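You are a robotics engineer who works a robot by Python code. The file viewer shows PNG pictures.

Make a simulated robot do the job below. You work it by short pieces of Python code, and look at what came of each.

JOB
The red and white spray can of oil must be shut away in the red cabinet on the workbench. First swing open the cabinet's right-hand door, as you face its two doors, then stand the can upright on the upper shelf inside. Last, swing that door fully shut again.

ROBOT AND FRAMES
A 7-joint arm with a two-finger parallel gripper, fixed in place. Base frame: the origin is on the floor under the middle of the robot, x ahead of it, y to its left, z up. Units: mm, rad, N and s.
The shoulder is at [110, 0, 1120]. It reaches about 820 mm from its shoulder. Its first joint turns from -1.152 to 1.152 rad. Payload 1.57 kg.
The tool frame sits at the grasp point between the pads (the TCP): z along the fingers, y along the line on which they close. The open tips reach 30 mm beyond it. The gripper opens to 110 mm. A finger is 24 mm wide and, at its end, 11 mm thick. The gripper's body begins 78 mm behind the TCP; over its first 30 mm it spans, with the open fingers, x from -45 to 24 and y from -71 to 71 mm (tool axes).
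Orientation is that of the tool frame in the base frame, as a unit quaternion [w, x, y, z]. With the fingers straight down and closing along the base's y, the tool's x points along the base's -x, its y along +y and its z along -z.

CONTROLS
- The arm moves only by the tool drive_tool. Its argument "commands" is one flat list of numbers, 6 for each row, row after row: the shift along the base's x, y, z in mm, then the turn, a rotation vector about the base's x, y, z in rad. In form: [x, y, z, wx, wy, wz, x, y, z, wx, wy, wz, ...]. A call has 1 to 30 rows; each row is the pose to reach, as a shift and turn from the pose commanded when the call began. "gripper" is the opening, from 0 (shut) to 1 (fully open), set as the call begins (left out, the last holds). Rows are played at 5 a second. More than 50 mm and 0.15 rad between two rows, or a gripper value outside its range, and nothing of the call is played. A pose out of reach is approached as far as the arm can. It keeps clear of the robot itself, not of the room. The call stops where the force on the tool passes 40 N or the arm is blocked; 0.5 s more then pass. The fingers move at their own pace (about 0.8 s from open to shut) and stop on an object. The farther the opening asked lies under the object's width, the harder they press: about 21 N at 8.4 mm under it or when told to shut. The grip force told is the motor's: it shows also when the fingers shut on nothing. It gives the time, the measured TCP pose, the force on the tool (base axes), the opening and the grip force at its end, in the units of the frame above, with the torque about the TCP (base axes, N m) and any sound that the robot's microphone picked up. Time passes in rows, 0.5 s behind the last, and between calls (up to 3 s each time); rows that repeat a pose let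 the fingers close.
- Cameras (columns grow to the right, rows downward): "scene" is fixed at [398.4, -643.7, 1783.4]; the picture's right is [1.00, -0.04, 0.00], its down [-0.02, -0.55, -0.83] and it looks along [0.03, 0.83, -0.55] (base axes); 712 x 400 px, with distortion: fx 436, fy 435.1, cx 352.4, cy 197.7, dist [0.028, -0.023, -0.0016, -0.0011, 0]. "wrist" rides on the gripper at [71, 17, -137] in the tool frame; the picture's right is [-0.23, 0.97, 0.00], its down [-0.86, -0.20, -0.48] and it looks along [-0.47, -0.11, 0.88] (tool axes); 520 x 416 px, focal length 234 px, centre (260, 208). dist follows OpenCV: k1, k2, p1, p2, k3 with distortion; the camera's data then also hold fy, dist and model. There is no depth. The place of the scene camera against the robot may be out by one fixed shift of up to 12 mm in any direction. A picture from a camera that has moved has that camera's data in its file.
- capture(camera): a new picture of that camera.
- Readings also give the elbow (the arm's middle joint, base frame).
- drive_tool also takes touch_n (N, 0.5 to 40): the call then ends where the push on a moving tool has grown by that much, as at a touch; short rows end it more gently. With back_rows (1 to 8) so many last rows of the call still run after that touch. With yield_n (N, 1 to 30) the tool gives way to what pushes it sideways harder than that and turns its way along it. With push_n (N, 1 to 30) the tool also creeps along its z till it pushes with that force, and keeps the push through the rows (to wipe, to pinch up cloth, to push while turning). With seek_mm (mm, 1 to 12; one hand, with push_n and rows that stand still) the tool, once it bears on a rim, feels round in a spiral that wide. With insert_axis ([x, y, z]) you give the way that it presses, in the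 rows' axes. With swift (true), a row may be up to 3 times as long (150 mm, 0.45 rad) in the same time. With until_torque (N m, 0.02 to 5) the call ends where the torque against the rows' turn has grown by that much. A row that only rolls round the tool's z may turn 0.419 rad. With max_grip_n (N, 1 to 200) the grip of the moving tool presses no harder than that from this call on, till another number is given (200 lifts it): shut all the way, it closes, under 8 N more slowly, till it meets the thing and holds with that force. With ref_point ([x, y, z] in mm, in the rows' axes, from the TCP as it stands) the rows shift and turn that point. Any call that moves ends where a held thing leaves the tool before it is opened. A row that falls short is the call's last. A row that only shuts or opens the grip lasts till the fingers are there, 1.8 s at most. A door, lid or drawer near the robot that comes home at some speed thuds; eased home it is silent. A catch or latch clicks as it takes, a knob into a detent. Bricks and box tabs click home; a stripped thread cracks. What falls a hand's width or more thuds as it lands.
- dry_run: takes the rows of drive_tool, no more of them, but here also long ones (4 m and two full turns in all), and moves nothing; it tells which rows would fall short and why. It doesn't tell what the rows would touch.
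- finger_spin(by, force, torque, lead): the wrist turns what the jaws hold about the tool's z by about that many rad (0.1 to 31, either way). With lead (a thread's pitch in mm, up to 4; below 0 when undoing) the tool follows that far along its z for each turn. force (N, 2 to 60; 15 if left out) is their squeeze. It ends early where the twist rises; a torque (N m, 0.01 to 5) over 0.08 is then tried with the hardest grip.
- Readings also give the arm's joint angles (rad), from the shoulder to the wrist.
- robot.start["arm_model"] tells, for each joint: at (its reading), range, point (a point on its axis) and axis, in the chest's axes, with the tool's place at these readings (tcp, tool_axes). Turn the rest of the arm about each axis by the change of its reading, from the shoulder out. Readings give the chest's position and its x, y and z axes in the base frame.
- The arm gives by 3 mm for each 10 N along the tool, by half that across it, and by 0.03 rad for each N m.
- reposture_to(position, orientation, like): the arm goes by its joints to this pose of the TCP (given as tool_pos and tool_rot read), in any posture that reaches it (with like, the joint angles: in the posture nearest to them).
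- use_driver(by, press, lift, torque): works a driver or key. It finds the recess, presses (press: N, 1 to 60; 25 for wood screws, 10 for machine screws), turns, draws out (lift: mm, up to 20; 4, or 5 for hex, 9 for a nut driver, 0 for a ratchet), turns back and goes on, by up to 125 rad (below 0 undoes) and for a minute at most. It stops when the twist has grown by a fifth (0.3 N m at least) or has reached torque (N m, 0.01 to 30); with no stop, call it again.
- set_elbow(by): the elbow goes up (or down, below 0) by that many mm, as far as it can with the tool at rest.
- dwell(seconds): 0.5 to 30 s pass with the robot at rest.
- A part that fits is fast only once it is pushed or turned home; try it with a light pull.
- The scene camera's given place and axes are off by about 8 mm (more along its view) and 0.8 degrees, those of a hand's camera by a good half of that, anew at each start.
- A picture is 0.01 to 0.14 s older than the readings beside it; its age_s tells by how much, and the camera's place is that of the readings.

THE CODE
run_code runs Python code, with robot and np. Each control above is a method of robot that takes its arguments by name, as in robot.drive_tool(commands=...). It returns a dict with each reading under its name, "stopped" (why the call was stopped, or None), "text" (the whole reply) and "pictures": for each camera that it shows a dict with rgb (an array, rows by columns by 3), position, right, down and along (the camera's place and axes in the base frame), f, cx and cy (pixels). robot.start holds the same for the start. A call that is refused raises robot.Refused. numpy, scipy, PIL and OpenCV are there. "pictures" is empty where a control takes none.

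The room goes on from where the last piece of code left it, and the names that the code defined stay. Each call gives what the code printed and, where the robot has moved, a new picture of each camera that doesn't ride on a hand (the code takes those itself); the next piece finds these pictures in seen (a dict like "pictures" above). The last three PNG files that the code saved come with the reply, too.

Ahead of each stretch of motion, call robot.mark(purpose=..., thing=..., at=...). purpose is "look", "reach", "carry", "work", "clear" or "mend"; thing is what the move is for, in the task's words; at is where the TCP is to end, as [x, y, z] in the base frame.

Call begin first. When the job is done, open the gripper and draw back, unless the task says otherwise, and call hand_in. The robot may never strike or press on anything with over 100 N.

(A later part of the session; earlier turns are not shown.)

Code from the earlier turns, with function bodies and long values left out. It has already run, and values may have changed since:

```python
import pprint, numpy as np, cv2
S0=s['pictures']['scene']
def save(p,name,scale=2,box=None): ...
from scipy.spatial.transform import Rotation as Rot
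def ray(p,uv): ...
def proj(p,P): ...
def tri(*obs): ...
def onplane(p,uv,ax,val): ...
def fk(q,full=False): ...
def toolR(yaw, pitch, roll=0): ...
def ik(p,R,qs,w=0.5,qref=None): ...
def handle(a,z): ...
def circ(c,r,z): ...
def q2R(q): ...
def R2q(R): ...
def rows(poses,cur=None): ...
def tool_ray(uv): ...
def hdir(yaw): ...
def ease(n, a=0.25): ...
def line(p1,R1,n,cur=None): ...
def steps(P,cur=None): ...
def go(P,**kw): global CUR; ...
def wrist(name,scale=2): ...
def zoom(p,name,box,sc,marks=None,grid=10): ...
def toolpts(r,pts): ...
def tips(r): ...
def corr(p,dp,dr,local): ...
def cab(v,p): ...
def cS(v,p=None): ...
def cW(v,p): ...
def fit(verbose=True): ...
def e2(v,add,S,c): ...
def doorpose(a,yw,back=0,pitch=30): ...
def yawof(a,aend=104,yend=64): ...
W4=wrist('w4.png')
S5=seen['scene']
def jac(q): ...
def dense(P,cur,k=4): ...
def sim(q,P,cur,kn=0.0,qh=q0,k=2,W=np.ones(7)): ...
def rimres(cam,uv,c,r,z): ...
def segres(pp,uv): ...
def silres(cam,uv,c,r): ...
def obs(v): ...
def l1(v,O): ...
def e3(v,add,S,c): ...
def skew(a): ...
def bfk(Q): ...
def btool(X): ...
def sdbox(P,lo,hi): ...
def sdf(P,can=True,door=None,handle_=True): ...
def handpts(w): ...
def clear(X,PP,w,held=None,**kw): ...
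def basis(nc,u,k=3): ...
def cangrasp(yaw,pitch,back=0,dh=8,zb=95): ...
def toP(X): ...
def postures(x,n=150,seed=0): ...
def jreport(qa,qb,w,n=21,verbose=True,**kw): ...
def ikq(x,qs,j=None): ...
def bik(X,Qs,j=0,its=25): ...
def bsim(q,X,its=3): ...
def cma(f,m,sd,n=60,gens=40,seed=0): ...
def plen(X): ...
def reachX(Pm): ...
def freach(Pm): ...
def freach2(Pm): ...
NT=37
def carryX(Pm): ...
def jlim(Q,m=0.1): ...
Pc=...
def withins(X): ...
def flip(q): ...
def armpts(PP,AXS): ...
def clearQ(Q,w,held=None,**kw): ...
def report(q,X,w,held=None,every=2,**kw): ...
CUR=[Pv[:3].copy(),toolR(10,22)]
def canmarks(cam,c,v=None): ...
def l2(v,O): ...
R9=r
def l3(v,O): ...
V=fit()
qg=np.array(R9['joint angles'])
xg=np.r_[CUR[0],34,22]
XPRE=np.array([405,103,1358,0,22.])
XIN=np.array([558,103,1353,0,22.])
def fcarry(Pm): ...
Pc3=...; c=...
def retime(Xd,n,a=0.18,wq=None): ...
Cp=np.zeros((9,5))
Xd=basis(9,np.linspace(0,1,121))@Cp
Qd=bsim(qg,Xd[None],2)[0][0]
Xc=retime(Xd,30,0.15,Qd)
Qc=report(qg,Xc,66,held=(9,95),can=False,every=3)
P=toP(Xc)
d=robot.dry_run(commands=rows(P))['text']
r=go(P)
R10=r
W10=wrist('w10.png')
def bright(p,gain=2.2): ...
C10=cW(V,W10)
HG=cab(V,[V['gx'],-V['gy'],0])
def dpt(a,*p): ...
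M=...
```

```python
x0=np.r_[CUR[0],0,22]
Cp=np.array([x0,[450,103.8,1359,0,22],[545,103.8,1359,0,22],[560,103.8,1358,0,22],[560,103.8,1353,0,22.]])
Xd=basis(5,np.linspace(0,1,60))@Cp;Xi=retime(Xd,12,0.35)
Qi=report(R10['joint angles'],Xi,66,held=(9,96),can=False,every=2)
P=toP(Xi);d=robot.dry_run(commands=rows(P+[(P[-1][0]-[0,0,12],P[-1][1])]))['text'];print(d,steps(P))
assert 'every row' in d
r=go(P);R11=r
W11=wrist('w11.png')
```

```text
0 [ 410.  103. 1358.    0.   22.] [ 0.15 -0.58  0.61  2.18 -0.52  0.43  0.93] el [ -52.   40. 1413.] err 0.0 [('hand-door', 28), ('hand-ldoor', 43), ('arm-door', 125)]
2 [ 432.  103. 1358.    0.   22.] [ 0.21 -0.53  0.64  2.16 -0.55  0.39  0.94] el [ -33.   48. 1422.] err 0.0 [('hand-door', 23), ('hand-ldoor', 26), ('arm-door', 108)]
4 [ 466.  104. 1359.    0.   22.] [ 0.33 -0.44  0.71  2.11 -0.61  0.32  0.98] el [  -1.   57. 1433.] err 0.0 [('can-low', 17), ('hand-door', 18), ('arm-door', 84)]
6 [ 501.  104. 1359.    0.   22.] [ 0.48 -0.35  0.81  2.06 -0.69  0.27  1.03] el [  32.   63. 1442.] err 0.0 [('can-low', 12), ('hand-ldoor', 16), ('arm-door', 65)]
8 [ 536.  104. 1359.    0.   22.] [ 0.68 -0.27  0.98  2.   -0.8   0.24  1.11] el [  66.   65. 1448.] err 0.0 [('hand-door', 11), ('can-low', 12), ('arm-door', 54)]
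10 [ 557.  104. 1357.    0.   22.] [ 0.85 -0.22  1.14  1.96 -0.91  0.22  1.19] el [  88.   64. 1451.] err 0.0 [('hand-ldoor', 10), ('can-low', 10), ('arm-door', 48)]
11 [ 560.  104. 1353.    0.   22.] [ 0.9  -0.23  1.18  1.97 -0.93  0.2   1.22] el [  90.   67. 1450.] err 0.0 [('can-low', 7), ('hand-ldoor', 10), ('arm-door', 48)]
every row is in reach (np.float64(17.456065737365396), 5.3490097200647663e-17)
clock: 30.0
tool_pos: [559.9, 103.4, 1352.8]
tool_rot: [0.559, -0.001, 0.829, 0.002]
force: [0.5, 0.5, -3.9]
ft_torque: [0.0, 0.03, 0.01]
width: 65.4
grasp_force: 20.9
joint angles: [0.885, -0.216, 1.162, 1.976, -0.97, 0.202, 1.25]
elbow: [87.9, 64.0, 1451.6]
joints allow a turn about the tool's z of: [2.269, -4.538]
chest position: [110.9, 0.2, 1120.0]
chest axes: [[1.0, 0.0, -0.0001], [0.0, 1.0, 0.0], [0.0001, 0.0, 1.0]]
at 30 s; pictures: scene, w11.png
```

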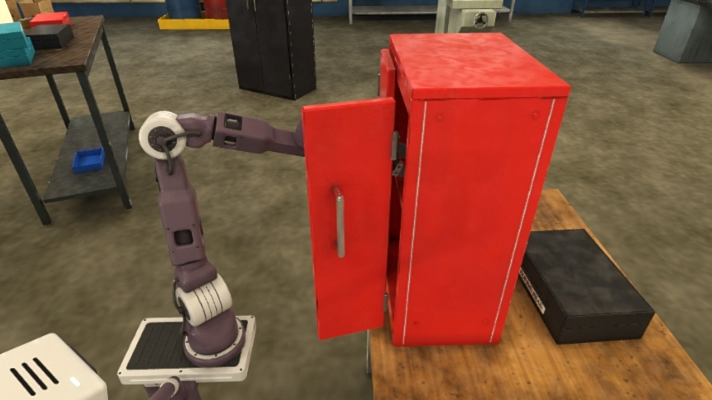

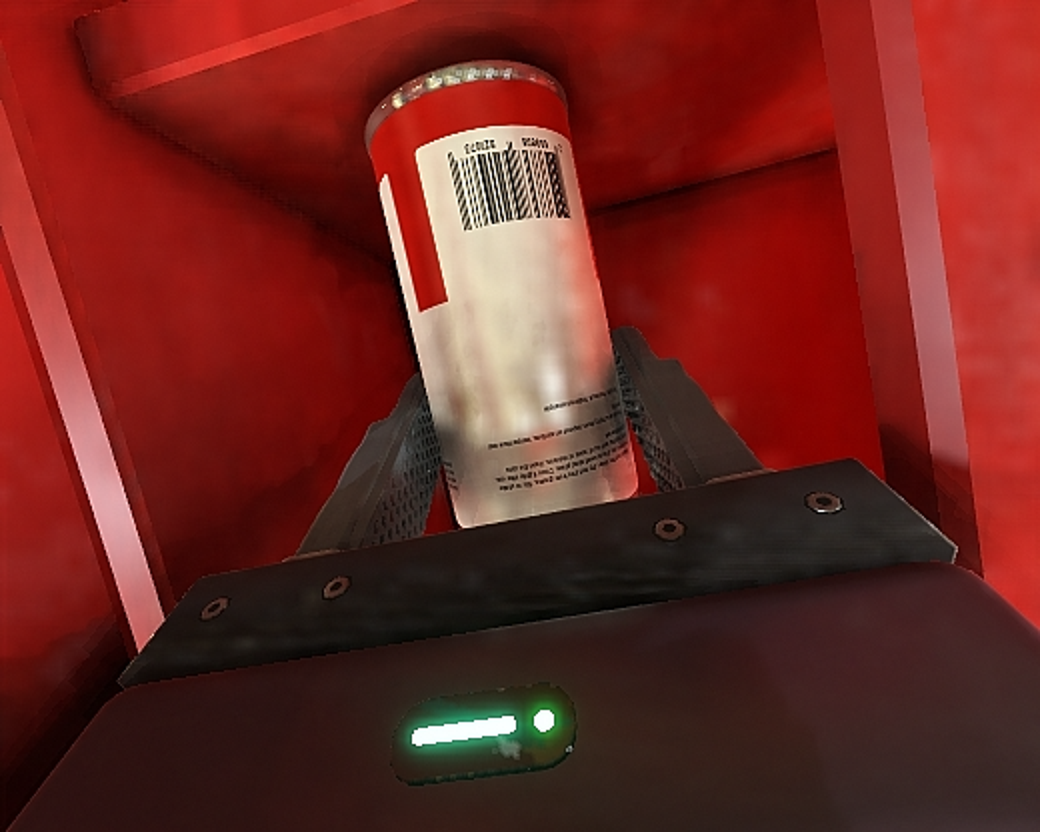

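```python
C11=cW(V,W11)
print([onplane(C11,uv,2,1250.5).round(1) for uv in ((56,49),(200,4),(54,42),(180,0),(240,30))])
P=[(CUR[0]-[0,0,dz],CUR[1]) for dz in (2,4,5.5,7,8.3,9.6,11,12.3,13.6,15)]
robot.mark(purpose='carry',thing='spray can of oil, onto the upper shelf',at=[560.,103.8,1345.])
r=go(P,touch_n=3);R12=r
W12=wrist('w12.png')
```

```text
[array([ 522.6,   22.6, 1250.5]), array([ 523.9,   98.3, 1250.5]), array([ 518.3,   26.2, 1250.5]), array([ 518.3,   90.8, 1250.5]), array([ 550.3,  113. , 1250.5])]
clock: 32.0
tool_pos: [560.3, 103.4, 1345.7]
tool_rot: [0.559, -0.001, 0.829, 0.002]
force: [0.7, -0.8, -2.2]
ft_torque: [-0.01, 0.03, 0.0]
width: 65.4
grasp_force: 20.8
joint angles: [0.956, -0.243, 1.204, 2.004, -0.991, 0.152, 1.288]
elbow: [91.5, 74.8, 1448.5]
joints allow a turn about the tool's z of: [2.269, -4.538]
chest position: [110.8, 0.2, 1120.0]
chest axes: [[1.0, 0.0, 0.0], [0.0, 1.0, 0.0], [0.0, 0.0, 1.0]]
stopped in row 7: the force on the tool changed by as much as was asked; the commanded pose now lies on the row's line, as far along as the tool got
at 32 s; pictures: scene, w12.png
```

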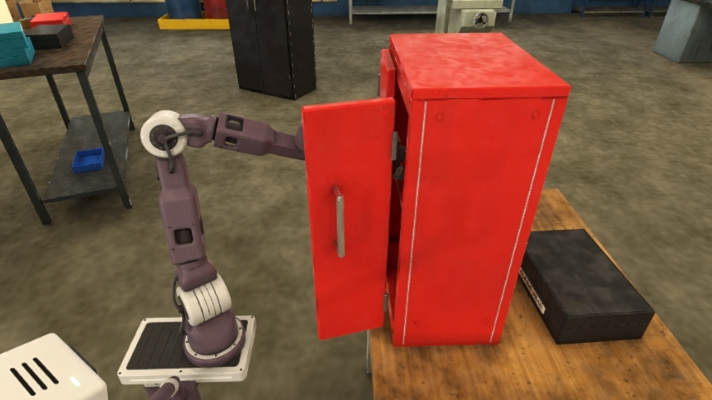

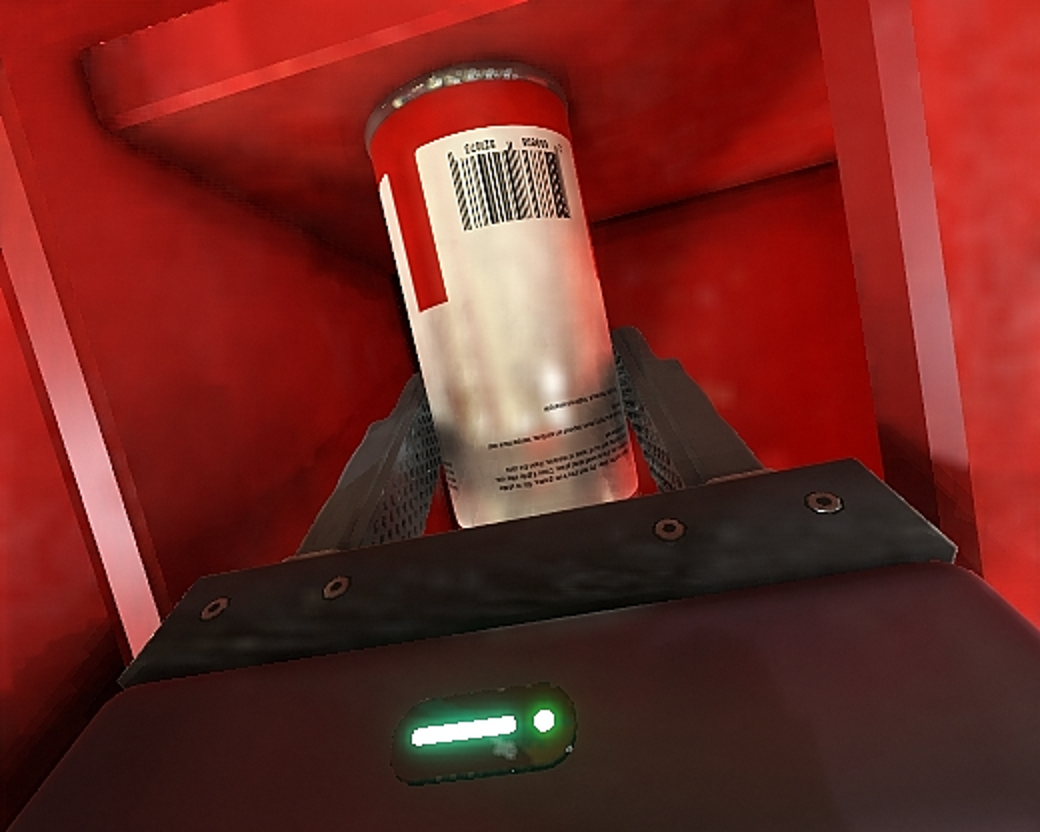

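```python
CUR=[np.array([560,103.8,1345.8]),toolR(0,22)]
x0=np.r_[CUR[0],0,22];x1=np.array([415,103.8,1346,0,22.])
Xw=np.r_[[x0],x0+(x1-x0)*ease(8,0.35)[:,None]]
Qw=report(R12['joint angles'],Xw,78,can=False,every=2)
P=toP(Xw);d=robot.dry_run(commands=rows(P))['text'];print(d)
assert 'every row' in d
robot.mark(purpose='clear',thing='spray can of oil',at=[float(x) for x in x1[:3]])
r=go(P,gripper=0.715);R13=r
W13=wrist('w13.png')
C13=cW(V,W13)
zoom(W13,'a.png',(150,40,380,280),4,canmarks(C13,[569,103.5,1250.3]),grid=20)
```

```text
0 [ 560.  104. 1346.    0.   22.] [ 0.94 -0.24  1.19  2.01 -0.99  0.16  1.28] el [  89.   73. 1449.] err 0.0 [('hand-ldoor', 10), ('hand-door', 11), ('arm-door', 48)]
2 [ 536.  104. 1346.    0.   22.] [ 0.74 -0.29  1.01  2.06 -0.9   0.17  1.22] el [  65.   73. 1446.] err 0.0 [('hand-ldoor', 10), ('hand-door', 11), ('arm-door', 54)]
4 [ 488.  104. 1346.    0.   22.] [ 0.44 -0.39  0.78  2.15 -0.77  0.23  1.13] el [  18.   65. 1438.] err 0.0 [('hand-ldoor', 10), ('hand-door', 11), ('arm-door', 71)]
6 [ 439.  104. 1346.    0.   22.] [ 0.23 -0.51  0.65  2.21 -0.68  0.32  1.07] el [ -27.   49. 1424.] err 0.0 [('hand-door', 16), ('hand-ldoor', 17), ('arm-door', 102)]
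8 [ 415.  104. 1346.    0.   22.] [ 0.15 -0.57  0.61  2.24 -0.63  0.38  1.05] el [ -48.   39. 1415.] err 0.0 [('hand-door', 22), ('hand-ldoor', 36), ('arm-door', 121)]
every row is in reach
clock: 35.1
tool_pos: [414.8, 104.3, 1346.6]
tool_rot: [0.559, 0.0, 0.829, 0.002]
force: [0.1, -0.3, 0.3]
ft_torque: [0.03, -0.01, -0.01]
width: 78.5
grasp_force: 0.0
joint angles: [0.161, -0.569, 0.621, 2.238, -0.618, 0.368, 1.035]
elbow: [-49.9, 42.9, 1415.1]
joints allow a turn about the tool's z of: [3.491, -4.538]
chest position: [110.8, 0.2, 1120.0]
chest axes: [[1.0, 0.0, 0.0], [0.0, 1.0, 0.0], [0.0, 0.0, 1.0]]
at 35 s; pictures: scene, w13.png, a.png
```

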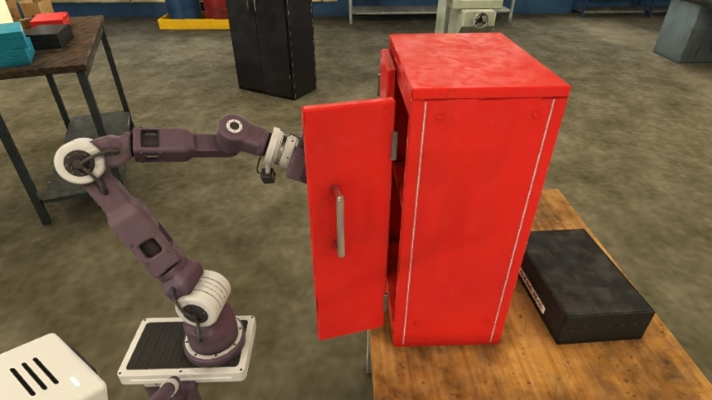

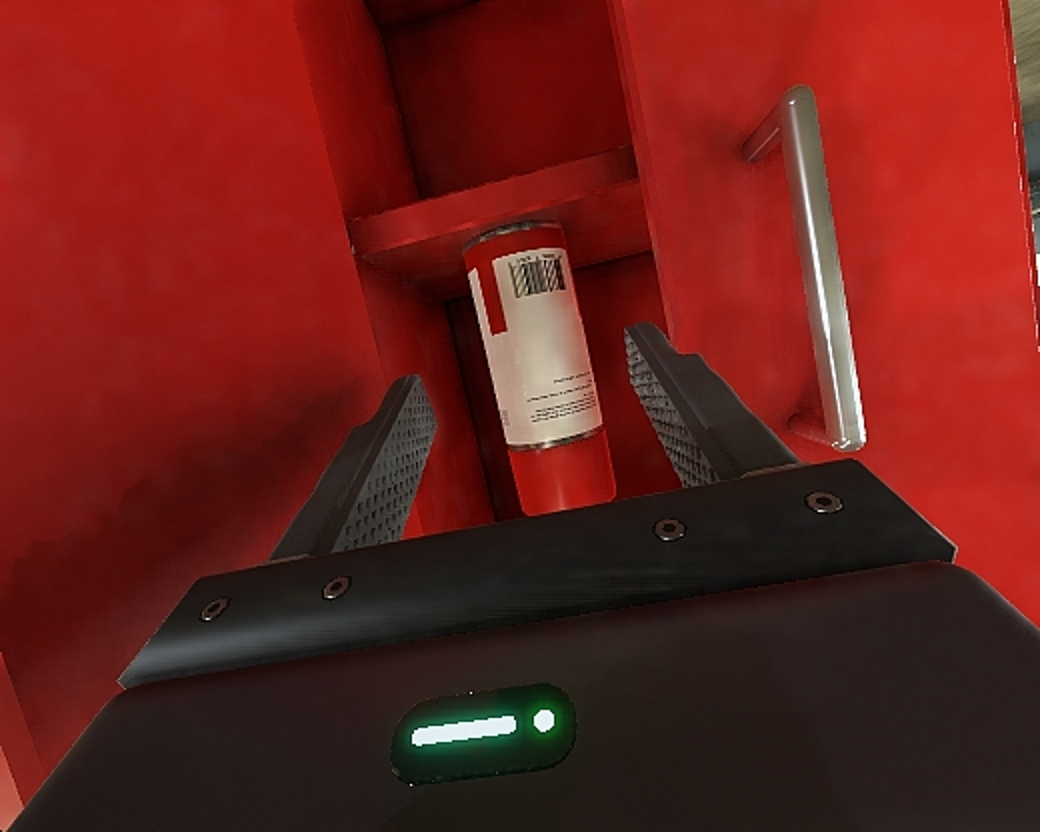

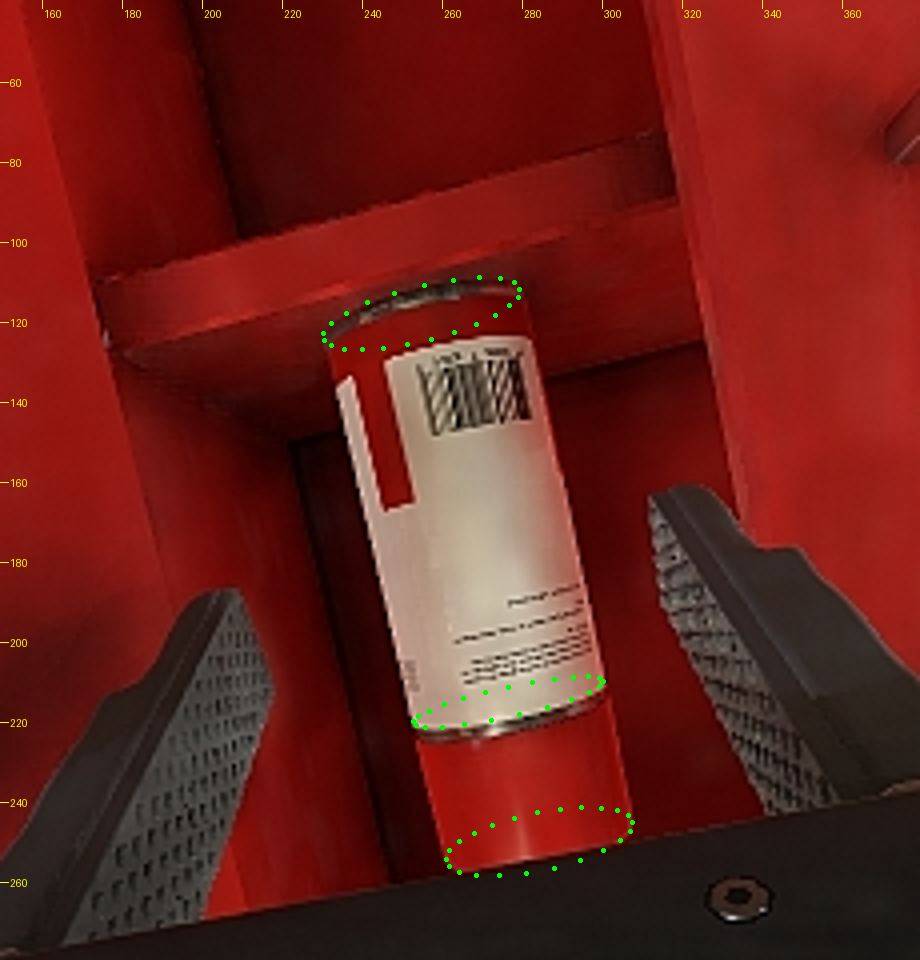

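```python
qw=np.array(R13['joint angles']);xw=np.r_[CUR[0],0,22]
XH=np.r_[doorpose(104,62)[0],62,30];XH0=np.r_[doorpose(104,62,45)[0],62,30]
B7=basis(7,np.linspace(0,1,29))
def backCp(Pm):
    n=len(Pm);Cp=np.zeros((n,7,5));Cp[:,0]=xw;Cp[:,1]=xw-[50,0,0,0,0];Cp[:,2:5]=Pm[:,:15].reshape(n,3,5);Cp[:,5]=np.r_[doorpose(104,62,70)[0],61,30];Cp[:,6]=XH0
    return Cp
def fback(Pm):
    X=np.einsum('tk,nkd->ntd',B7,backCp(Pm));X2=np.concatenate([X,np.tile(np.linspace(XH0,XH,3)[1:],(len(Pm),1,1))],1)
    Q,PP,err=bsim(qw,X2,2);C=clearQ(Q[:,:29],30,can=False)[0]
    ca=np.min([C[k].min(1) for k in C if k.startswith('arm') and 'head' not in k],0);hd=np.minimum(C['arm-head'].min(1),C['hand-head'].min(1))
    ch=np.min([C[k][:,2:-3].min(1) for k in C if not k.startswith('arm') and 'head' not in k],0)
    jl=np.linalg.norm(np.diff(Q,axis=1),axis=-1);d2=np.diff(X,2,axis=1);sm=np.sqrt((d2[...,:3]**2).sum(-1)+(3*d2[...,3])**2).sum(1)
    return plen(X)+1.5*sm+60*jl.sum(1)+10*np.maximum(0,45-ca)+10*np.maximum(0,28-ch)+6*np.maximum(0,25-hd)+10*err.max(1)+1500*jlim(Q.clip([-1]+[-9]*6,9),0.1)
c,Pb=cma(fback,[280,85,1342,8,24, 262,-20,1336,25,27, 300,-110,1330,48,30],[15,15,15,7,3]*3,n=48,gens=50)
print(c,Pb.reshape(3,5))
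Xd=basis(7,np.linspace(0,1,101))@backCp(Pb[None])[0];Qd=bsim(qw,Xd[None],2)[0][0]
Xo=retime(Xd,21,0.2,Qd);Qo=report(qw,Xo,30,can=False,every=2)
Xcl=np.array([np.r_[doorpose(a,yawof(a,104,62))[0],yawof(a,104,62),30] for a in np.linspace(104,0,27)])
Q,PP,err=bsim(Qo[-1],np.r_[np.linspace(XH0,XH,4),Xcl][None])
for k in range(3,31,3):print(Q[0,k],PP[0,k,3].round(0),err[0,k].round(1))
P=toP(Xo);print(steps(P),robot.dry_run(commands=rows(P+toP(Xcl[[0,3,6,10,14,18,22,26]])))['text'])
```

```text
720.1063876027046 [[ 299.89   69.52 1340.79   13.48   30.74]
 [ 243.18    6.7  1343.71   29.89   32.7 ]
 [ 291.06  -64.89 1337.21   48.05   40.96]]
0 [ 408.  104. 1346.    0.   22.] [ 0.13 -0.59  0.61  2.24 -0.6   0.4   1.03] el [ -54.   37. 1412.] err 0.0 [('hand-door', 41), ('hand-ldoor', 55), ('arm-door', 127)]
2 [ 377.  100. 1345.    1.   23.] [-0.01 -0.66  0.54  2.26 -0.55  0.49  0.97] el [ -76.   11. 1401.] err 0.0 [('hand-door', 44), ('hand-handle', 73), ('arm-door', 147)]
4 [ 336.   86. 1344.    7.   26.] [-0.28 -0.75  0.39  2.25 -0.45  0.66  0.82] el [ -94.  -48. 1384.] err 0.0 [('hand-door', 49), ('hand-handle', 69), ('arm-door', 167)]
6 [ 301.   63. 1342.   14.   29.] [-0.52 -0.85  0.23  2.21 -0.38  0.84  0.63] el [ -95. -112. 1363.] err 0.0 [('hand-door', 37), ('hand-handle', 64), ('arm-head', 167)]
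8 [ 271.   33. 1342.   23.   32.] [-0.73 -0.96  0.1   2.15 -0.33  1.02  0.46] el [ -86. -171. 1334.] err 0.0 [('hand-door', 28), ('hand-handle', 70), ('arm-head', 106)]
10 [ 261.   -5. 1342.   33.   35.] [-0.93 -1.05 -0.05  2.04 -0.31  1.21  0.27] el [ -55. -223. 1311.] err 0.0 [('hand-door', 31), ('arm-head', 52), ('arm-head', 52)]
12 [ 279.  -42. 1339.   42.   37.] [-1.03 -1.05 -0.26  1.91 -0.27  1.33 -0.02] el [ -28. -243. 1309.] err 0.0 [('hand-door', 28), ('arm-head', 33), ('arm-head', 33)]
14 [ 304.  -70. 1335.   50.   36.] [-1.11 -1.05 -0.45  1.79 -0.23  1.38 -0.27] el [  -2. -256. 1309.] err 0.0 [('arm-head', 21), ('hand-door', 30), ('arm-head', 21)]
16 [ 331.  -91. 1331.   56.   33.] [-1.12 -0.96 -0.71  1.66 -0.07  1.39 -0.63] el [  10. -245. 1329.] err 0.0 [('arm-head', 29), ('hand-handle', 34), ('arm-head', 29)]
18 [ 353.  -96. 1329.   61.   31.] [-1.12 -0.82 -0.97  1.56  0.15  1.42 -0.94] el [  27. -221. 1361.] err 0.0 [('hand-handle', 27), ('arm-head', 29), ('arm-head', 29)]
20 [ 363.  -87. 1328.   62.   30.] [-1.12 -0.74 -1.06  1.54  0.26  1.42 -1.06] el [  37. -205. 1378.] err 0.0 [('hand-handle', 19), ('hand-door', 33), ('arm-head', 42)]
[-1.12 -0.63 -1.08  1.6   0.36  1.32 -1.11] [  49. -180. 1399.] 0.4
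[-0.96 -0.6  -0.97  1.69  0.41  1.25 -1.09] [  27. -159. 1406.] 0.0
[-0.74 -0.58 -0.76  1.81  0.46  1.12 -1.03] [  -2. -127. 1411.] 0.0
[-0.52 -0.58 -0.53  1.92  0.49  0.99 -0.92] [ -27.  -95. 1413.] 0.0
[-0.32 -0.59 -0.28  2.    0.5   0.86 -0.77] [ -45.  -60. 1413.] 0.0
[-0.11 -0.6  -0.02  2.05  0.49  0.74 -0.58] [ -56.  -19. 1413.] 0.0
[ 0.13 -0.61  0.26  2.07  0.46  0.65 -0.36] [ -58.   29. 1411.] 0.0
[ 0.41 -0.64  0.55  2.04  0.42  0.62 -0.12] [ -51.   87. 1404.] 0.0
[ 0.72 -0.71  0.82  1.96  0.39  0.66  0.12] [ -30.  151. 1387.] 0.0
[ 1.01 -0.81  1.    1.82  0.37  0.77  0.34] [   5.  210. 1362.] 0.0
(np.float64(22.390443163701544), 0.09193907050277154) every row is in reach
at 35 s; pictures: scene
```

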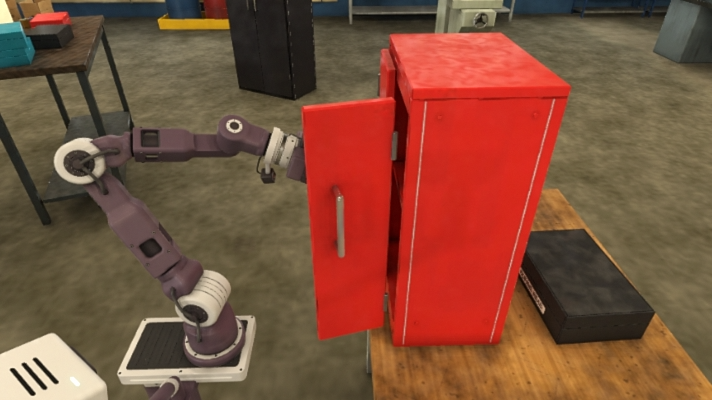

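```python
def fback2(Pm):
    X=np.einsum('tk,nkd->ntd',B7,backCp(Pm));Q,PP,err=bsim(qw,X,2)
    return fback(Pm)+15*np.maximum(0,-222-PP[:,:,3,1].min(1))+10*np.maximum(0,np.abs(X[...,4]-28).max(1)-10)
c,Pb2=cma(fback2,Pb,[15,15,20,8,4]*3,n=48,gens=50)
print(c,Pb2.reshape(3,5))
Xd=basis(7,np.linspace(0,1,101))@backCp(Pb2[None])[0];Qd=bsim(qw,Xd[None],2)[0][0]
Xo=retime(Xd,21,0.2,Qd);Qo=report(qw,Xo,30,can=False,every=2)
Q,PP,err=bsim(Qo[-1],np.r_[np.linspace(XH0,XH,4),Xcl][None])
for k in range(3,31,3):print(Q[0,k],PP[0,k,3].round(0),err[0,k].round(1))
P=toP(Xo);print(steps(P),robot.dry_run(commands=rows(P+toP(Xcl[[0,3,6,10,14,18,22,26]])))['text'])
```

```text
761.9963613244358 [[ 300.26   72.63 1375.08   10.07   35.73]
 [ 240.37    7.15 1396.36   23.35   34.01]
 [ 303.03  -72.74 1397.92   49.34   41.72]]
0 [ 408.  104. 1346.    0.   22.] [ 0.13 -0.59  0.61  2.24 -0.6   0.4   1.03] el [ -54.   37. 1412.] err 0.0 [('hand-door', 41), ('hand-ldoor', 56), ('arm-door', 127)]
2 [ 377.  100. 1349.    1.   23.] [-0.03 -0.65  0.54  2.23 -0.54  0.53  0.96] el [ -74.    9. 1402.] err 0.0 [('hand-door', 44), ('hand-handle', 74), ('arm-door', 148)]
4 [ 336.   87. 1360.    5.   28.] [-0.28 -0.7   0.4   2.14 -0.44  0.77  0.8 ] el [ -83.  -44. 1393.] err 0.0 [('hand-door', 50), ('hand-handle', 70), ('arm-door', 166)]
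6 [ 301.   65. 1374.   11.   33.] [-0.48 -0.76  0.26  2.01 -0.35  1.01  0.62] el [ -81.  -92. 1382.] err 0.0 [('hand-door', 39), ('hand-handle', 64), ('arm-door', 179)]
8 [ 269.   33. 1387.   18.   35.] [-0.66 -0.84  0.14  1.9  -0.3   1.2   0.45] el [ -76. -139. 1364.] err 0.0 [('hand-door', 28), ('hand-handle', 72), ('arm-head', 136)]
10 [ 263.   -7. 1395.   29.   36.] [-0.86 -0.9  -0.03  1.78 -0.29  1.35  0.25] el [ -50. -188. 1350.] err 0.0 [('hand-door', 32), ('hand-handle', 72), ('arm-head', 85)]
12 [ 282.  -44. 1392.   40.   38.] [-1.09 -0.93 -0.21  1.66 -0.31  1.48  0.05] el [  -3. -228. 1341.] err 0.0 [('hand-door', 27), ('arm-head', 46), ('arm-head', 46)]
14 [ 307.  -71. 1378.   49.   37.] [-1.1  -0.91 -0.46  1.58 -0.18  1.48 -0.3 ] el [   6. -229. 1345.] err 0.0 [('hand-door', 28), ('hand-handle', 41), ('arm-head', 45)]
16 [ 332.  -91. 1354.   56.   34.] [-1.11 -0.89 -0.71  1.55 -0.03  1.45 -0.63] el [  16. -231. 1347.] err 0.0 [('arm-head', 31), ('hand-handle', 34), ('arm-head', 31)]
18 [ 353.  -97. 1333.   61.   31.] [-1.12 -0.81 -0.96  1.54  0.15  1.43 -0.93] el [  28. -220. 1362.] err 0.1 [('hand-handle', 28), ('arm-head', 28), ('arm-head', 28)]
20 [ 363.  -87. 1328.   62.   30.] [-1.12 -0.74 -1.06  1.55  0.25  1.42 -1.05] el [  37. -206. 1377.] err 0.3 [('hand-handle', 19), ('hand-door', 34), ('arm-head', 42)]
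[-1.12 -0.63 -1.08  1.6   0.36  1.32 -1.11] [  49. -180. 1399.] 0.4
[-0.96 -0.6  -0.97  1.69  0.41  1.25 -1.09] [  27. -159. 1406.] 0.0
[-0.74 -0.58 -0.76  1.81  0.46  1.12 -1.03] [  -2. -127. 1411.] 0.0
[-0.52 -0.58 -0.53  1.92  0.49  0.99 -0.92] [ -27.  -95. 1413.] 0.0
[-0.32 -0.59 -0.28  2.    0.5   0.86 -0.77] [ -45.  -60. 1413.] 0.0
[-0.11 -0.6  -0.02  2.05  0.49  0.74 -0.58] [ -56.  -19. 1413.] 0.0
[ 0.13 -0.61  0.26  2.07  0.46  0.65 -0.36] [ -58.   29. 1411.] 0.0
[ 0.41 -0.64  0.55  2.04  0.42  0.62 -0.12] [ -51.   87. 1404.] 0.0
[ 0.72 -0.71  0.82  1.96  0.39  0.66  0.12] [ -30.  151. 1387.] 0.0
[ 1.01 -0.81  1.    1.82  0.37  0.77  0.34] [   5.  210. 1362.] 0.0
(np.float64(23.74202943151677), 0.0987486541696943) every row is in reach
at 35 s; pictures: scene
```

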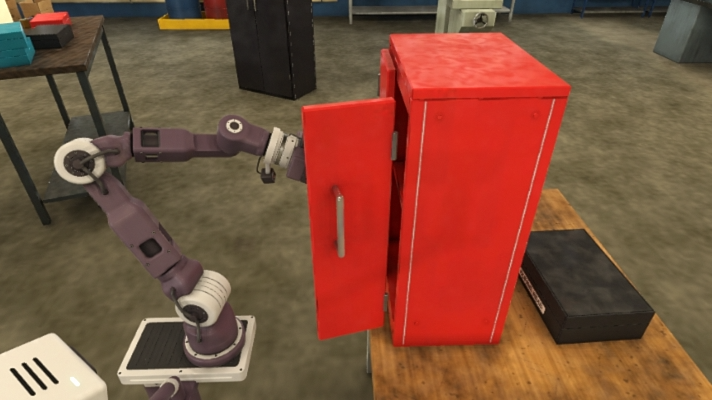

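```python
Sn=seen['scene']
def patch(p): return cv2.cvtColor(p['rgb'][180:262,325:355],cv2.COLOR_RGB2GRAY).astype(np.float32)
S6ok=None
def edge(p,row): 
    a=p['rgb'][row-2:row+3,290:330].astype(float).mean(0);d=a[:,0]-a[:,1];return 290+np.interp((d.max()+d[0])/2,np.maximum.accumulate(d),np.arange(40))
print([round(edge(p,115),2) for p in (S5,Sn)])
DH=12.0
XH=np.r_[doorpose(104,62)[0],62,30]
Cp=backCp(Pb2[None])[0];Cp[5]=np.r_[doorpose(104,62,68)[0],61.5,30];Cp[6]=np.r_[doorpose(104,62,42)[0],62,30]
Xd=np.r_[basis(7,np.linspace(0,1,101))@Cp,np.linspace(Cp[6],XH,9)[1:]];Qd=bsim(qw,Xd[None],2)[0][0]
d=np.diff(Xd,axis=0);L=np.sqrt((d[:,:3]**2).sum(1)+((d[:,3:]*2.5)**2).sum(1)+(90*np.linalg.norm(np.diff(Qd,axis=0),axis=1))**2);S_=np.r_[0,np.cumsum(L)]
n=25;t=(np.arange(n)+.5)/n;v=np.minimum(1,np.minimum(t/0.15+0.15,(1-t)/0.42+0.1));u=np.cumsum(v)/v.sum()*S_[-1]
Xo=np.stack([np.interp(u,S_,Xd[:,i]) for i in range(5)],1)
Qo=report(qw,Xo,25,can=False,every=2)
P=toP(Xo);d=robot.dry_run(commands=rows(P))['text'];print(steps(P),d)
assert 'every row' in d and abs(edge(S5,115)-edge(Sn,115))<0.7
robot.mark(purpose='reach',thing="handle of the cabinet's right-hand door",at=[float(x) for x in XH[:3]])
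r=go(P,gripper=0.235);R14=r
W14=wrist('w14.png')
```

```text
[np.float64(301.54), np.float64(301.54)]
0 [ 407.  104. 1346.    0.   22.] [ 0.13 -0.59  0.61  2.24 -0.6   0.4   1.02] el [ -55.   37. 1412.] err 0.0 [('hand-door', 41), ('hand-ldoor', 58), ('arm-door', 127)]
2 [ 374.  100. 1350.    1.   24.] [-0.04 -0.65  0.53  2.23 -0.53  0.54  0.95] el [ -75.    6. 1402.] err 0.0 [('hand-door', 44), ('hand-handle', 76), ('arm-door', 149)]
4 [ 333.   86. 1361.    5.   28.] [-0.3  -0.71  0.39  2.13 -0.43  0.79  0.79] el [ -83.  -48. 1392.] err 0.0 [('hand-door', 52), ('hand-handle', 72), ('arm-door', 167)]
6 [ 298.   63. 1375.   11.   33.] [-0.5  -0.76  0.25  2.   -0.35  1.03  0.61] el [ -80.  -96. 1381.] err 0.0 [('hand-door', 41), ('hand-handle', 67), ('arm-head', 179)]
8 [ 267.   29. 1388.   19.   35.] [-0.67 -0.85  0.12  1.89 -0.3   1.22  0.43] el [ -75. -144. 1362.] err 0.0 [('hand-door', 30), ('hand-handle', 74), ('arm-head', 131)]
10 [ 264.  -11. 1395.   30.   36.] [-0.88 -0.91 -0.05  1.77 -0.29  1.37  0.23] el [ -45. -192. 1349.] err 0.0 [('hand-door', 32), ('hand-handle', 72), ('arm-head', 81)]
12 [ 285.  -47. 1391.   41.   38.] [-1.11 -0.94 -0.23  1.65 -0.31  1.49  0.03] el [   2. -231. 1340.] err 0.0 [('hand-door', 27), ('arm-head', 42), ('arm-head', 42)]
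14 [ 309.  -74. 1376.   50.   37.] [-1.12 -0.92 -0.47  1.58 -0.18  1.49 -0.31] el [  11. -233. 1342.] err 0.0 [('hand-door', 29), ('arm-head', 40), ('arm-head', 40)]
16 [ 333.  -93. 1353.   56.   34.] [-1.12 -0.89 -0.73  1.55 -0.03  1.46 -0.65] el [  18. -232. 1347.] err 0.0 [('arm-head', 29), ('hand-handle', 35), ('arm-head', 29)]
18 [ 351.  -97. 1334.   61.   31.] [-1.12 -0.82 -0.96  1.54  0.14  1.44 -0.93] el [  28. -220. 1362.] err 0.0 [('arm-head', 27), ('hand-handle', 28), ('arm-head', 27)]
20 [ 367.  -80. 1328.   62.   30.] [-1.12 -0.72 -1.06  1.56  0.27  1.4  -1.06] el [  39. -201. 1381.] err 0.0 [('hand-handle', 11), ('hand-door', 29), ('arm-head', 50)]
22 [ 377.  -60. 1328.   62.   30.] [-1.12 -0.67 -1.07  1.59  0.32  1.35 -1.09] el [  45. -189. 1392.] err 0.2 [('hand-handle', -1), ('hand-door', 12), ('arm-head', 71)]
24 [ 383.  -50. 1328.   62.   30.] [-1.12 -0.64 -1.08  1.6   0.35  1.33 -1.1 ] el [  49. -182. 1397.] err 0.0 [('hand-handle', -2), ('hand-door', 4), ('arm-head', 82)]
(np.float64(23.963596838790412), 0.09903720646579628) every row is in reach
clock: 40.5
tool_pos: [382.2, -49.5, 1327.6]
tool_rot: [0.428, -0.447, 0.743, 0.255]
force: [0.6, 0.0, 0.5]
ft_torque: [-0.01, -0.03, 0.01]
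width: 25.9
grasp_force: 0.0
joint angles: [-1.089, -0.571, -1.143, 1.58, 0.433, 1.367, -1.187]
elbow: [54.1, -166.6, 1407.7]
joints allow a turn about the tool's z of: [4.538, -1.745]
chest position: [110.8, 0.2, 1120.0]
chest axes: [[1.0, 0.0, 0.0], [0.0, 1.0, 0.0], [0.0, 0.0, 1.0]]
at 40 s; pictures: scene, w14.png
```

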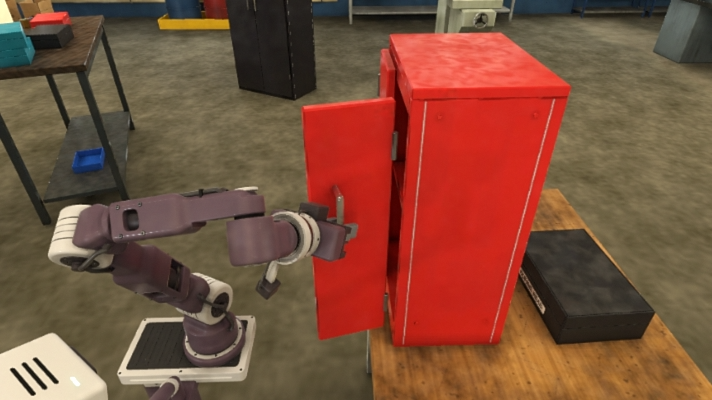

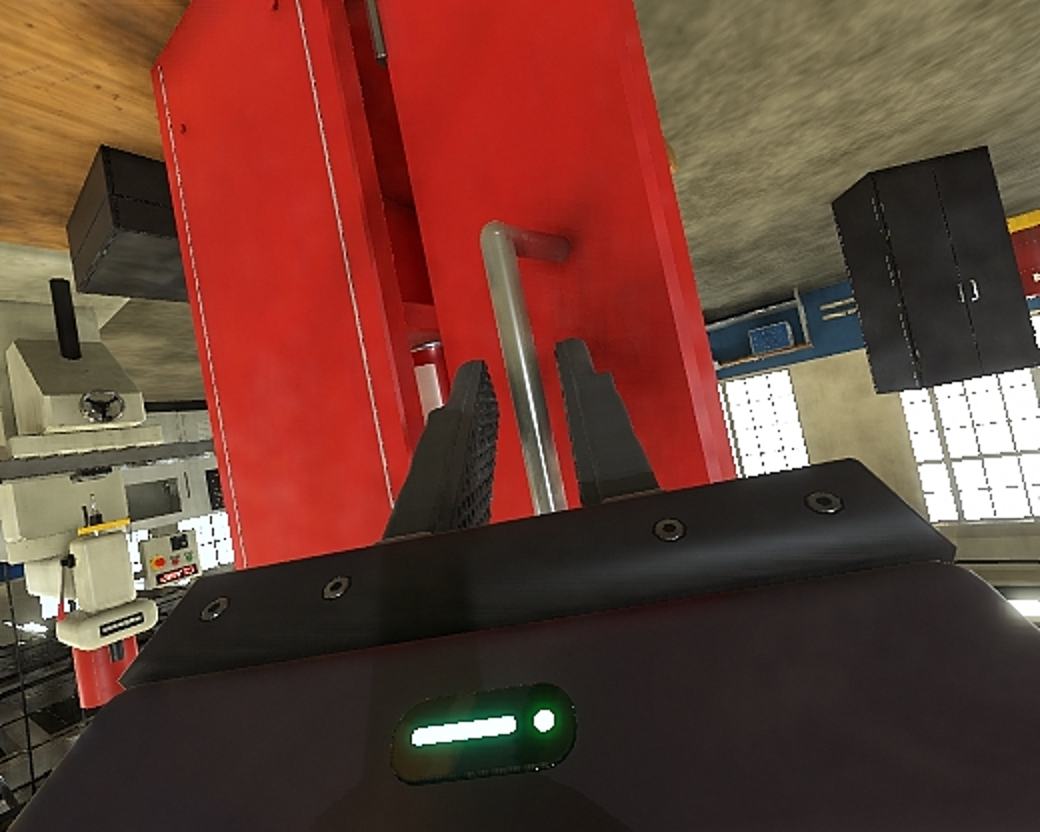

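```python
r=go([tuple(CUR)],gripper=0.0)
assert 10<r['width']<14
P=[doorpose(a,yawof(a,104,62)) for a in 104-99*ease(20,0.3)]
d=robot.dry_run(commands=rows(P+[doorpose(-2,-17)]))['text'];print(steps(P),d)
assert 'every row' in d
robot.mark(purpose='work',thing="cabinet's right-hand door (swing shut)",at=[float(x) for x in doorpose(0,-15)[0]])
r=go(P);R15=r
W15=wrist('w15.png')
```

```text
clock: 41.2
tool_pos: [381.9, -49.8, 1327.3]
tool_rot: [0.428, -0.447, 0.742, 0.258]
force: [-1.4, -0.8, 0.7]
mean force: [-0.46, 0.0, 0.03]
ft_torque: [0.02, -0.01, 0.02]
width: 11.8
grasp_force: 20.8
joint angles: [-1.091, -0.576, -1.145, 1.581, 0.433, 1.367, -1.187]
elbow: [50.9, -163.4, 1407.3]
joints allow a turn about the tool's z of: [4.538, -1.745]
chest position: [110.8, 0.2, 1120.0]
chest axes: [[1.0, 0.0, 0.0], [0.0, 1.0, 0.0], [0.0, 0.0, 1.0]]
(np.float64(12.639236505889583), 0.09501781594707799) every row is in reach
clock: 45.5
tool_pos: [421.3, 120.8, 1328.4]
tool_rot: [0.495, 0.077, 0.864, -0.044]
force: [1.8, -1.9, 0.1]
ft_torque: [0.07, -0.02, -0.07]
width: 11.8
grasp_force: 20.8
joint angles: [0.932, -0.801, 0.918, 1.869, 0.454, 0.752, 0.192]
elbow: [-10.3, 196.1, 1366.7]
joints allow a turn about the tool's z of: [2.967, -4.538]
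chest position: [110.9, 0.1, 1120.0]
chest axes: [[1.0, 0.0, -0.0001], [0.0, 1.0, 0.0], [0.0001, 0.0, 1.0]]
at 46 s; pictures: scene, w15.png
```

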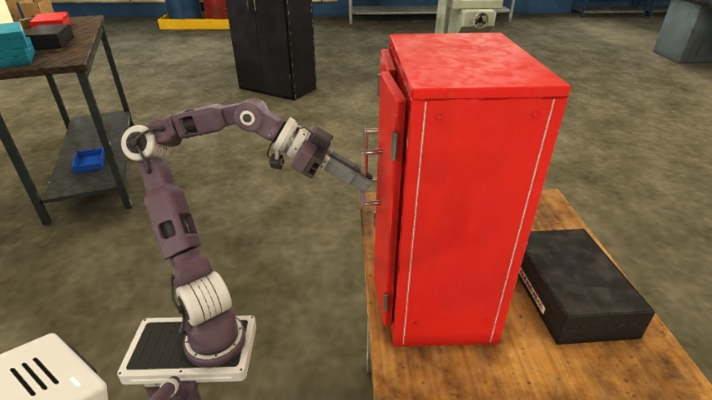

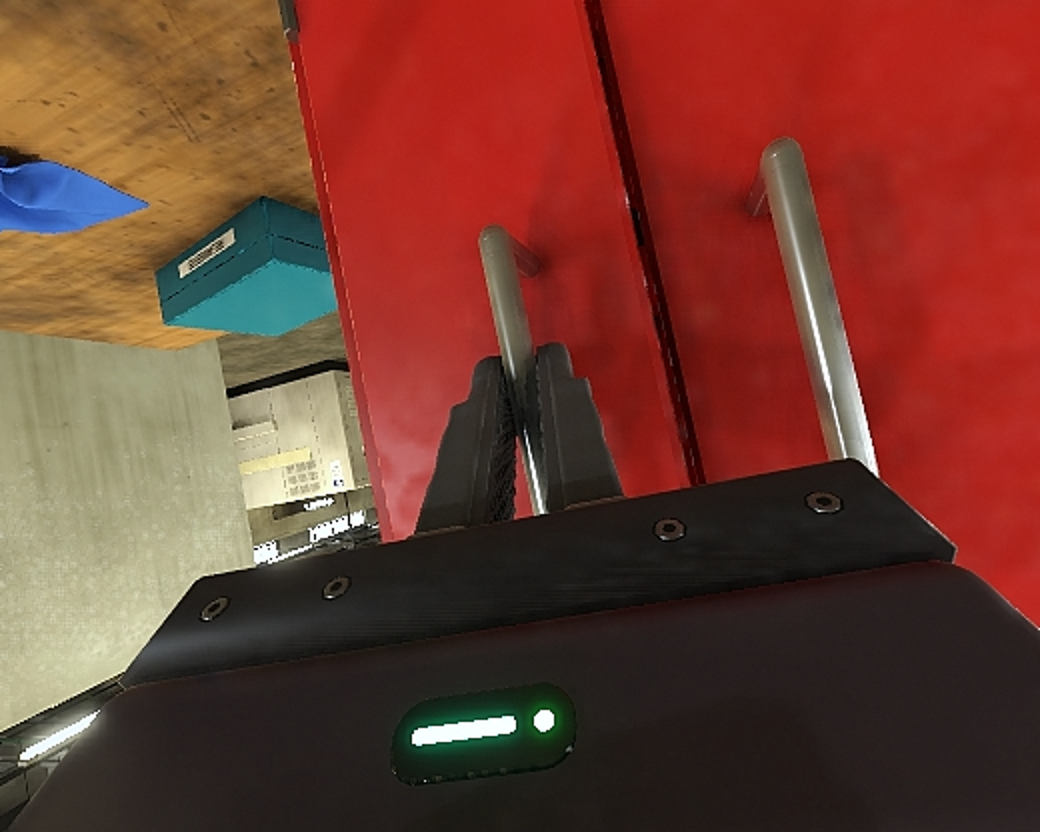

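```python
P=[doorpose(a,-15+a) for a in (3.8,2.6,1.6,0.8,0,-0.8,-1.6,-2.4,-3.2)]
r=go(P,touch_n=7);R16=r
W16=wrist('w16.png')
S16=robot.capture(camera='scene')['pictures']['scene']
im=np.concatenate([S0['rgb'][40:340,350:420],S16['rgb'][40:340,350:420]],1);save(im,'a.png',4)
```

```text
clock: 47.0
tool_pos: [431.9, 126.5, 1326.9]
tool_rot: [0.498, 0.103, 0.859, -0.06]
force: [5.8, 2.0, 0.6]
ft_torque: [0.01, 0.14, 0.07]
width: 11.8
grasp_force: 21.0
joint angles: [0.991, -0.812, 0.984, 1.836, 0.403, 0.759, 0.298]
elbow: [0.6, 208.2, 1364.5]
joints allow a turn about the tool's z of: [2.793, -4.538]
chest position: [111.0, 0.3, 1120.0]
chest axes: [[1.0, 0.0, -0.0002], [0.0, 1.0, -0.0001], [0.0002, 0.0001, 1.0]]
heard: click
stopped in row 5: the force on the tool changed by as much as was asked; the commanded pose now lies on the row's line, as far along as the tool got
at 47 s; pictures: scene, w16.png, a.png
```

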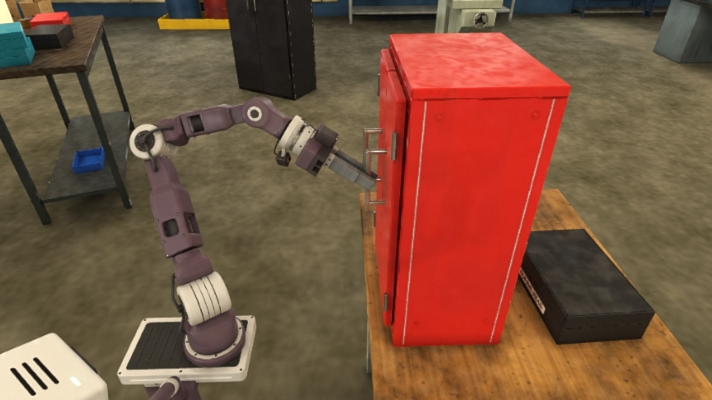

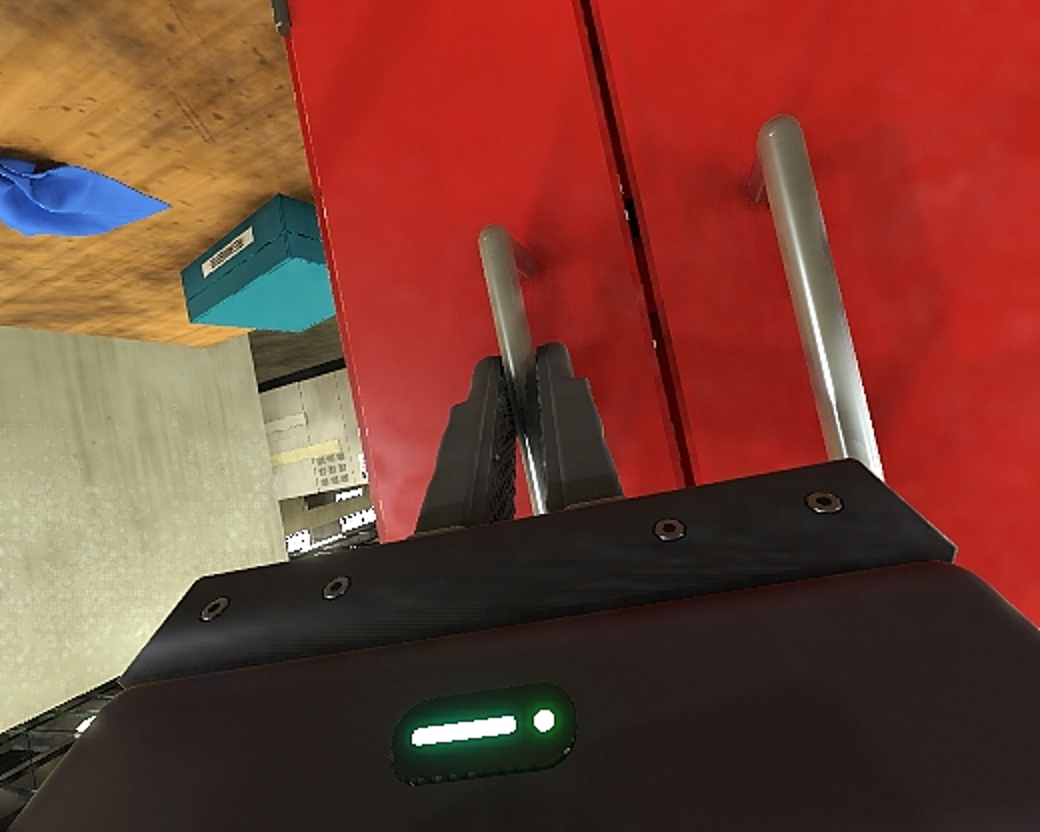

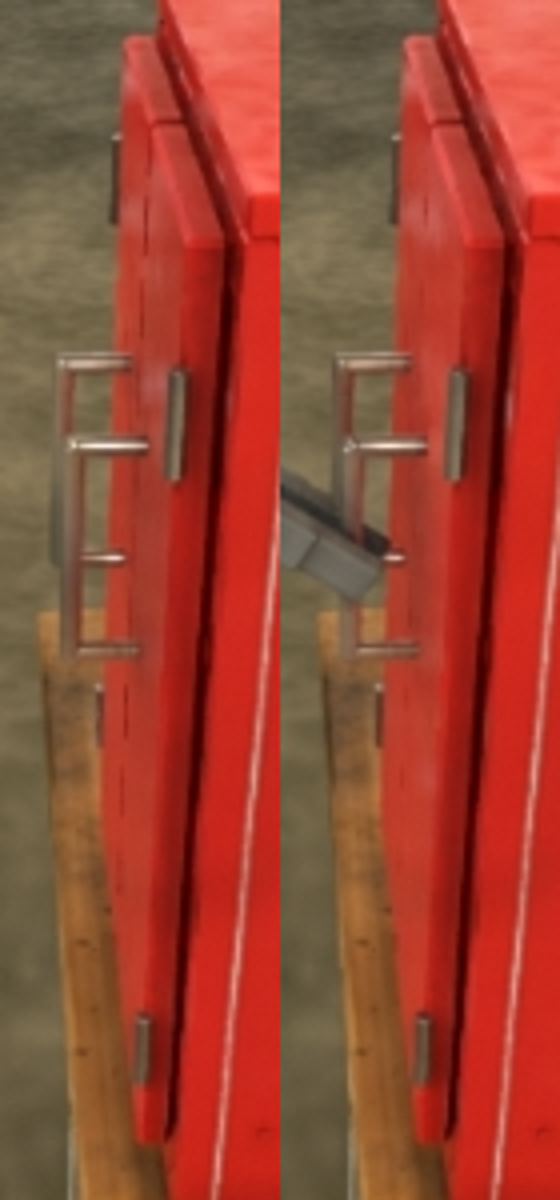

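```python
p0=CUR[0].copy();Rn=CUR[1];zd=Rn[:,2]
P=[(p0,Rn)]+[(p0-zd*b,Rn) for b in 100*ease(7,0.35)]
d=robot.dry_run(commands=rows(P))['text'];print(d)
assert 'every row' in d
robot.mark(purpose='clear',thing="handle of the cabinet's right-hand door",at=[float(x) for x in P[-1][0]])
r=go(P,gripper=0.38);R17=r
W17=wrist('w17.png')
S17=robot.capture(camera='scene')['pictures']['scene']
im=np.concatenate([S0['rgb'][40:340,350:420],S17['rgb'][40:340,350:420]],1);save(im,'a.png',4)
def shift(box):
    a,b=[cv2.cvtColor(p['rgb'][box[1]:box[3],box[0]:box[2]],cv2.COLOR_RGB2GRAY).astype(np.float32) for p in (S0,S17)]
    return cv2.findTransformECC(a,b,np.eye(2,3,dtype=np.float32),cv2.MOTION_TRANSLATION)[1][:,2]
print('right handle',shift((364,145,390,158)),shift((363,196,388,208)),'left handle',shift((360,124,386,136)),'cabinet',shift((480,320,505,350)),'black box',shift((600,300,660,345)))
```

```text
every row is in reach
clock: 49.8
tool_pos: [344.0, 145.2, 1377.4]
tool_rot: [0.497, 0.106, 0.859, -0.061]
force: [0.5, -0.5, -0.6]
ft_torque: [0.0, -0.02, 0.0]
width: 41.6
grasp_force: 0.1
joint angles: [0.771, -0.88, 0.808, 1.682, 0.269, 1.073, 0.419]
elbow: [-53.5, 183.5, 1349.6]
joints allow a turn about the tool's z of: [2.967, -4.538]
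chest position: [110.8, 0.2, 1120.0]
chest axes: [[1.0, 0.0, 0.0], [0.0, 1.0, 0.0], [0.0, 0.0, 1.0]]
Traceback (most recent call last):
  File "code51", line 14, in <module>
    print('right handle',shift((364,145,390,158)),shift((363,196,388,208)),'left handle',shift((360,124,386,136)),'cabinet',shift((480,320,505,350)),'black box',shift((600,300,660,345)))
                                                  ~~~~~^^^^^^^^^^^^^^^^^^^
  File "code51", line 13, in shift
    return cv2.findTransformECC(a,b,np.eye(2,3,dtype=np.float32),cv2.MOTION_TRANSLATION)[1][:,2]
           ~~~~~~~~~~~~~~~~~~~~^^^^^^^^^^^^^^^^^^^^^^^^^^^^^^^^^^^^^^^^^^^^^^^^^^^^^^^^^
cv2.error: OpenCV(4.12.0) /io/opencv/modules/video/src/ecc.cpp:574: error: (-7:Iterations do not converge) NaN encountered. in function 'findTransformECC'
at 50 s; pictures: scene, w17.png, a.png
```

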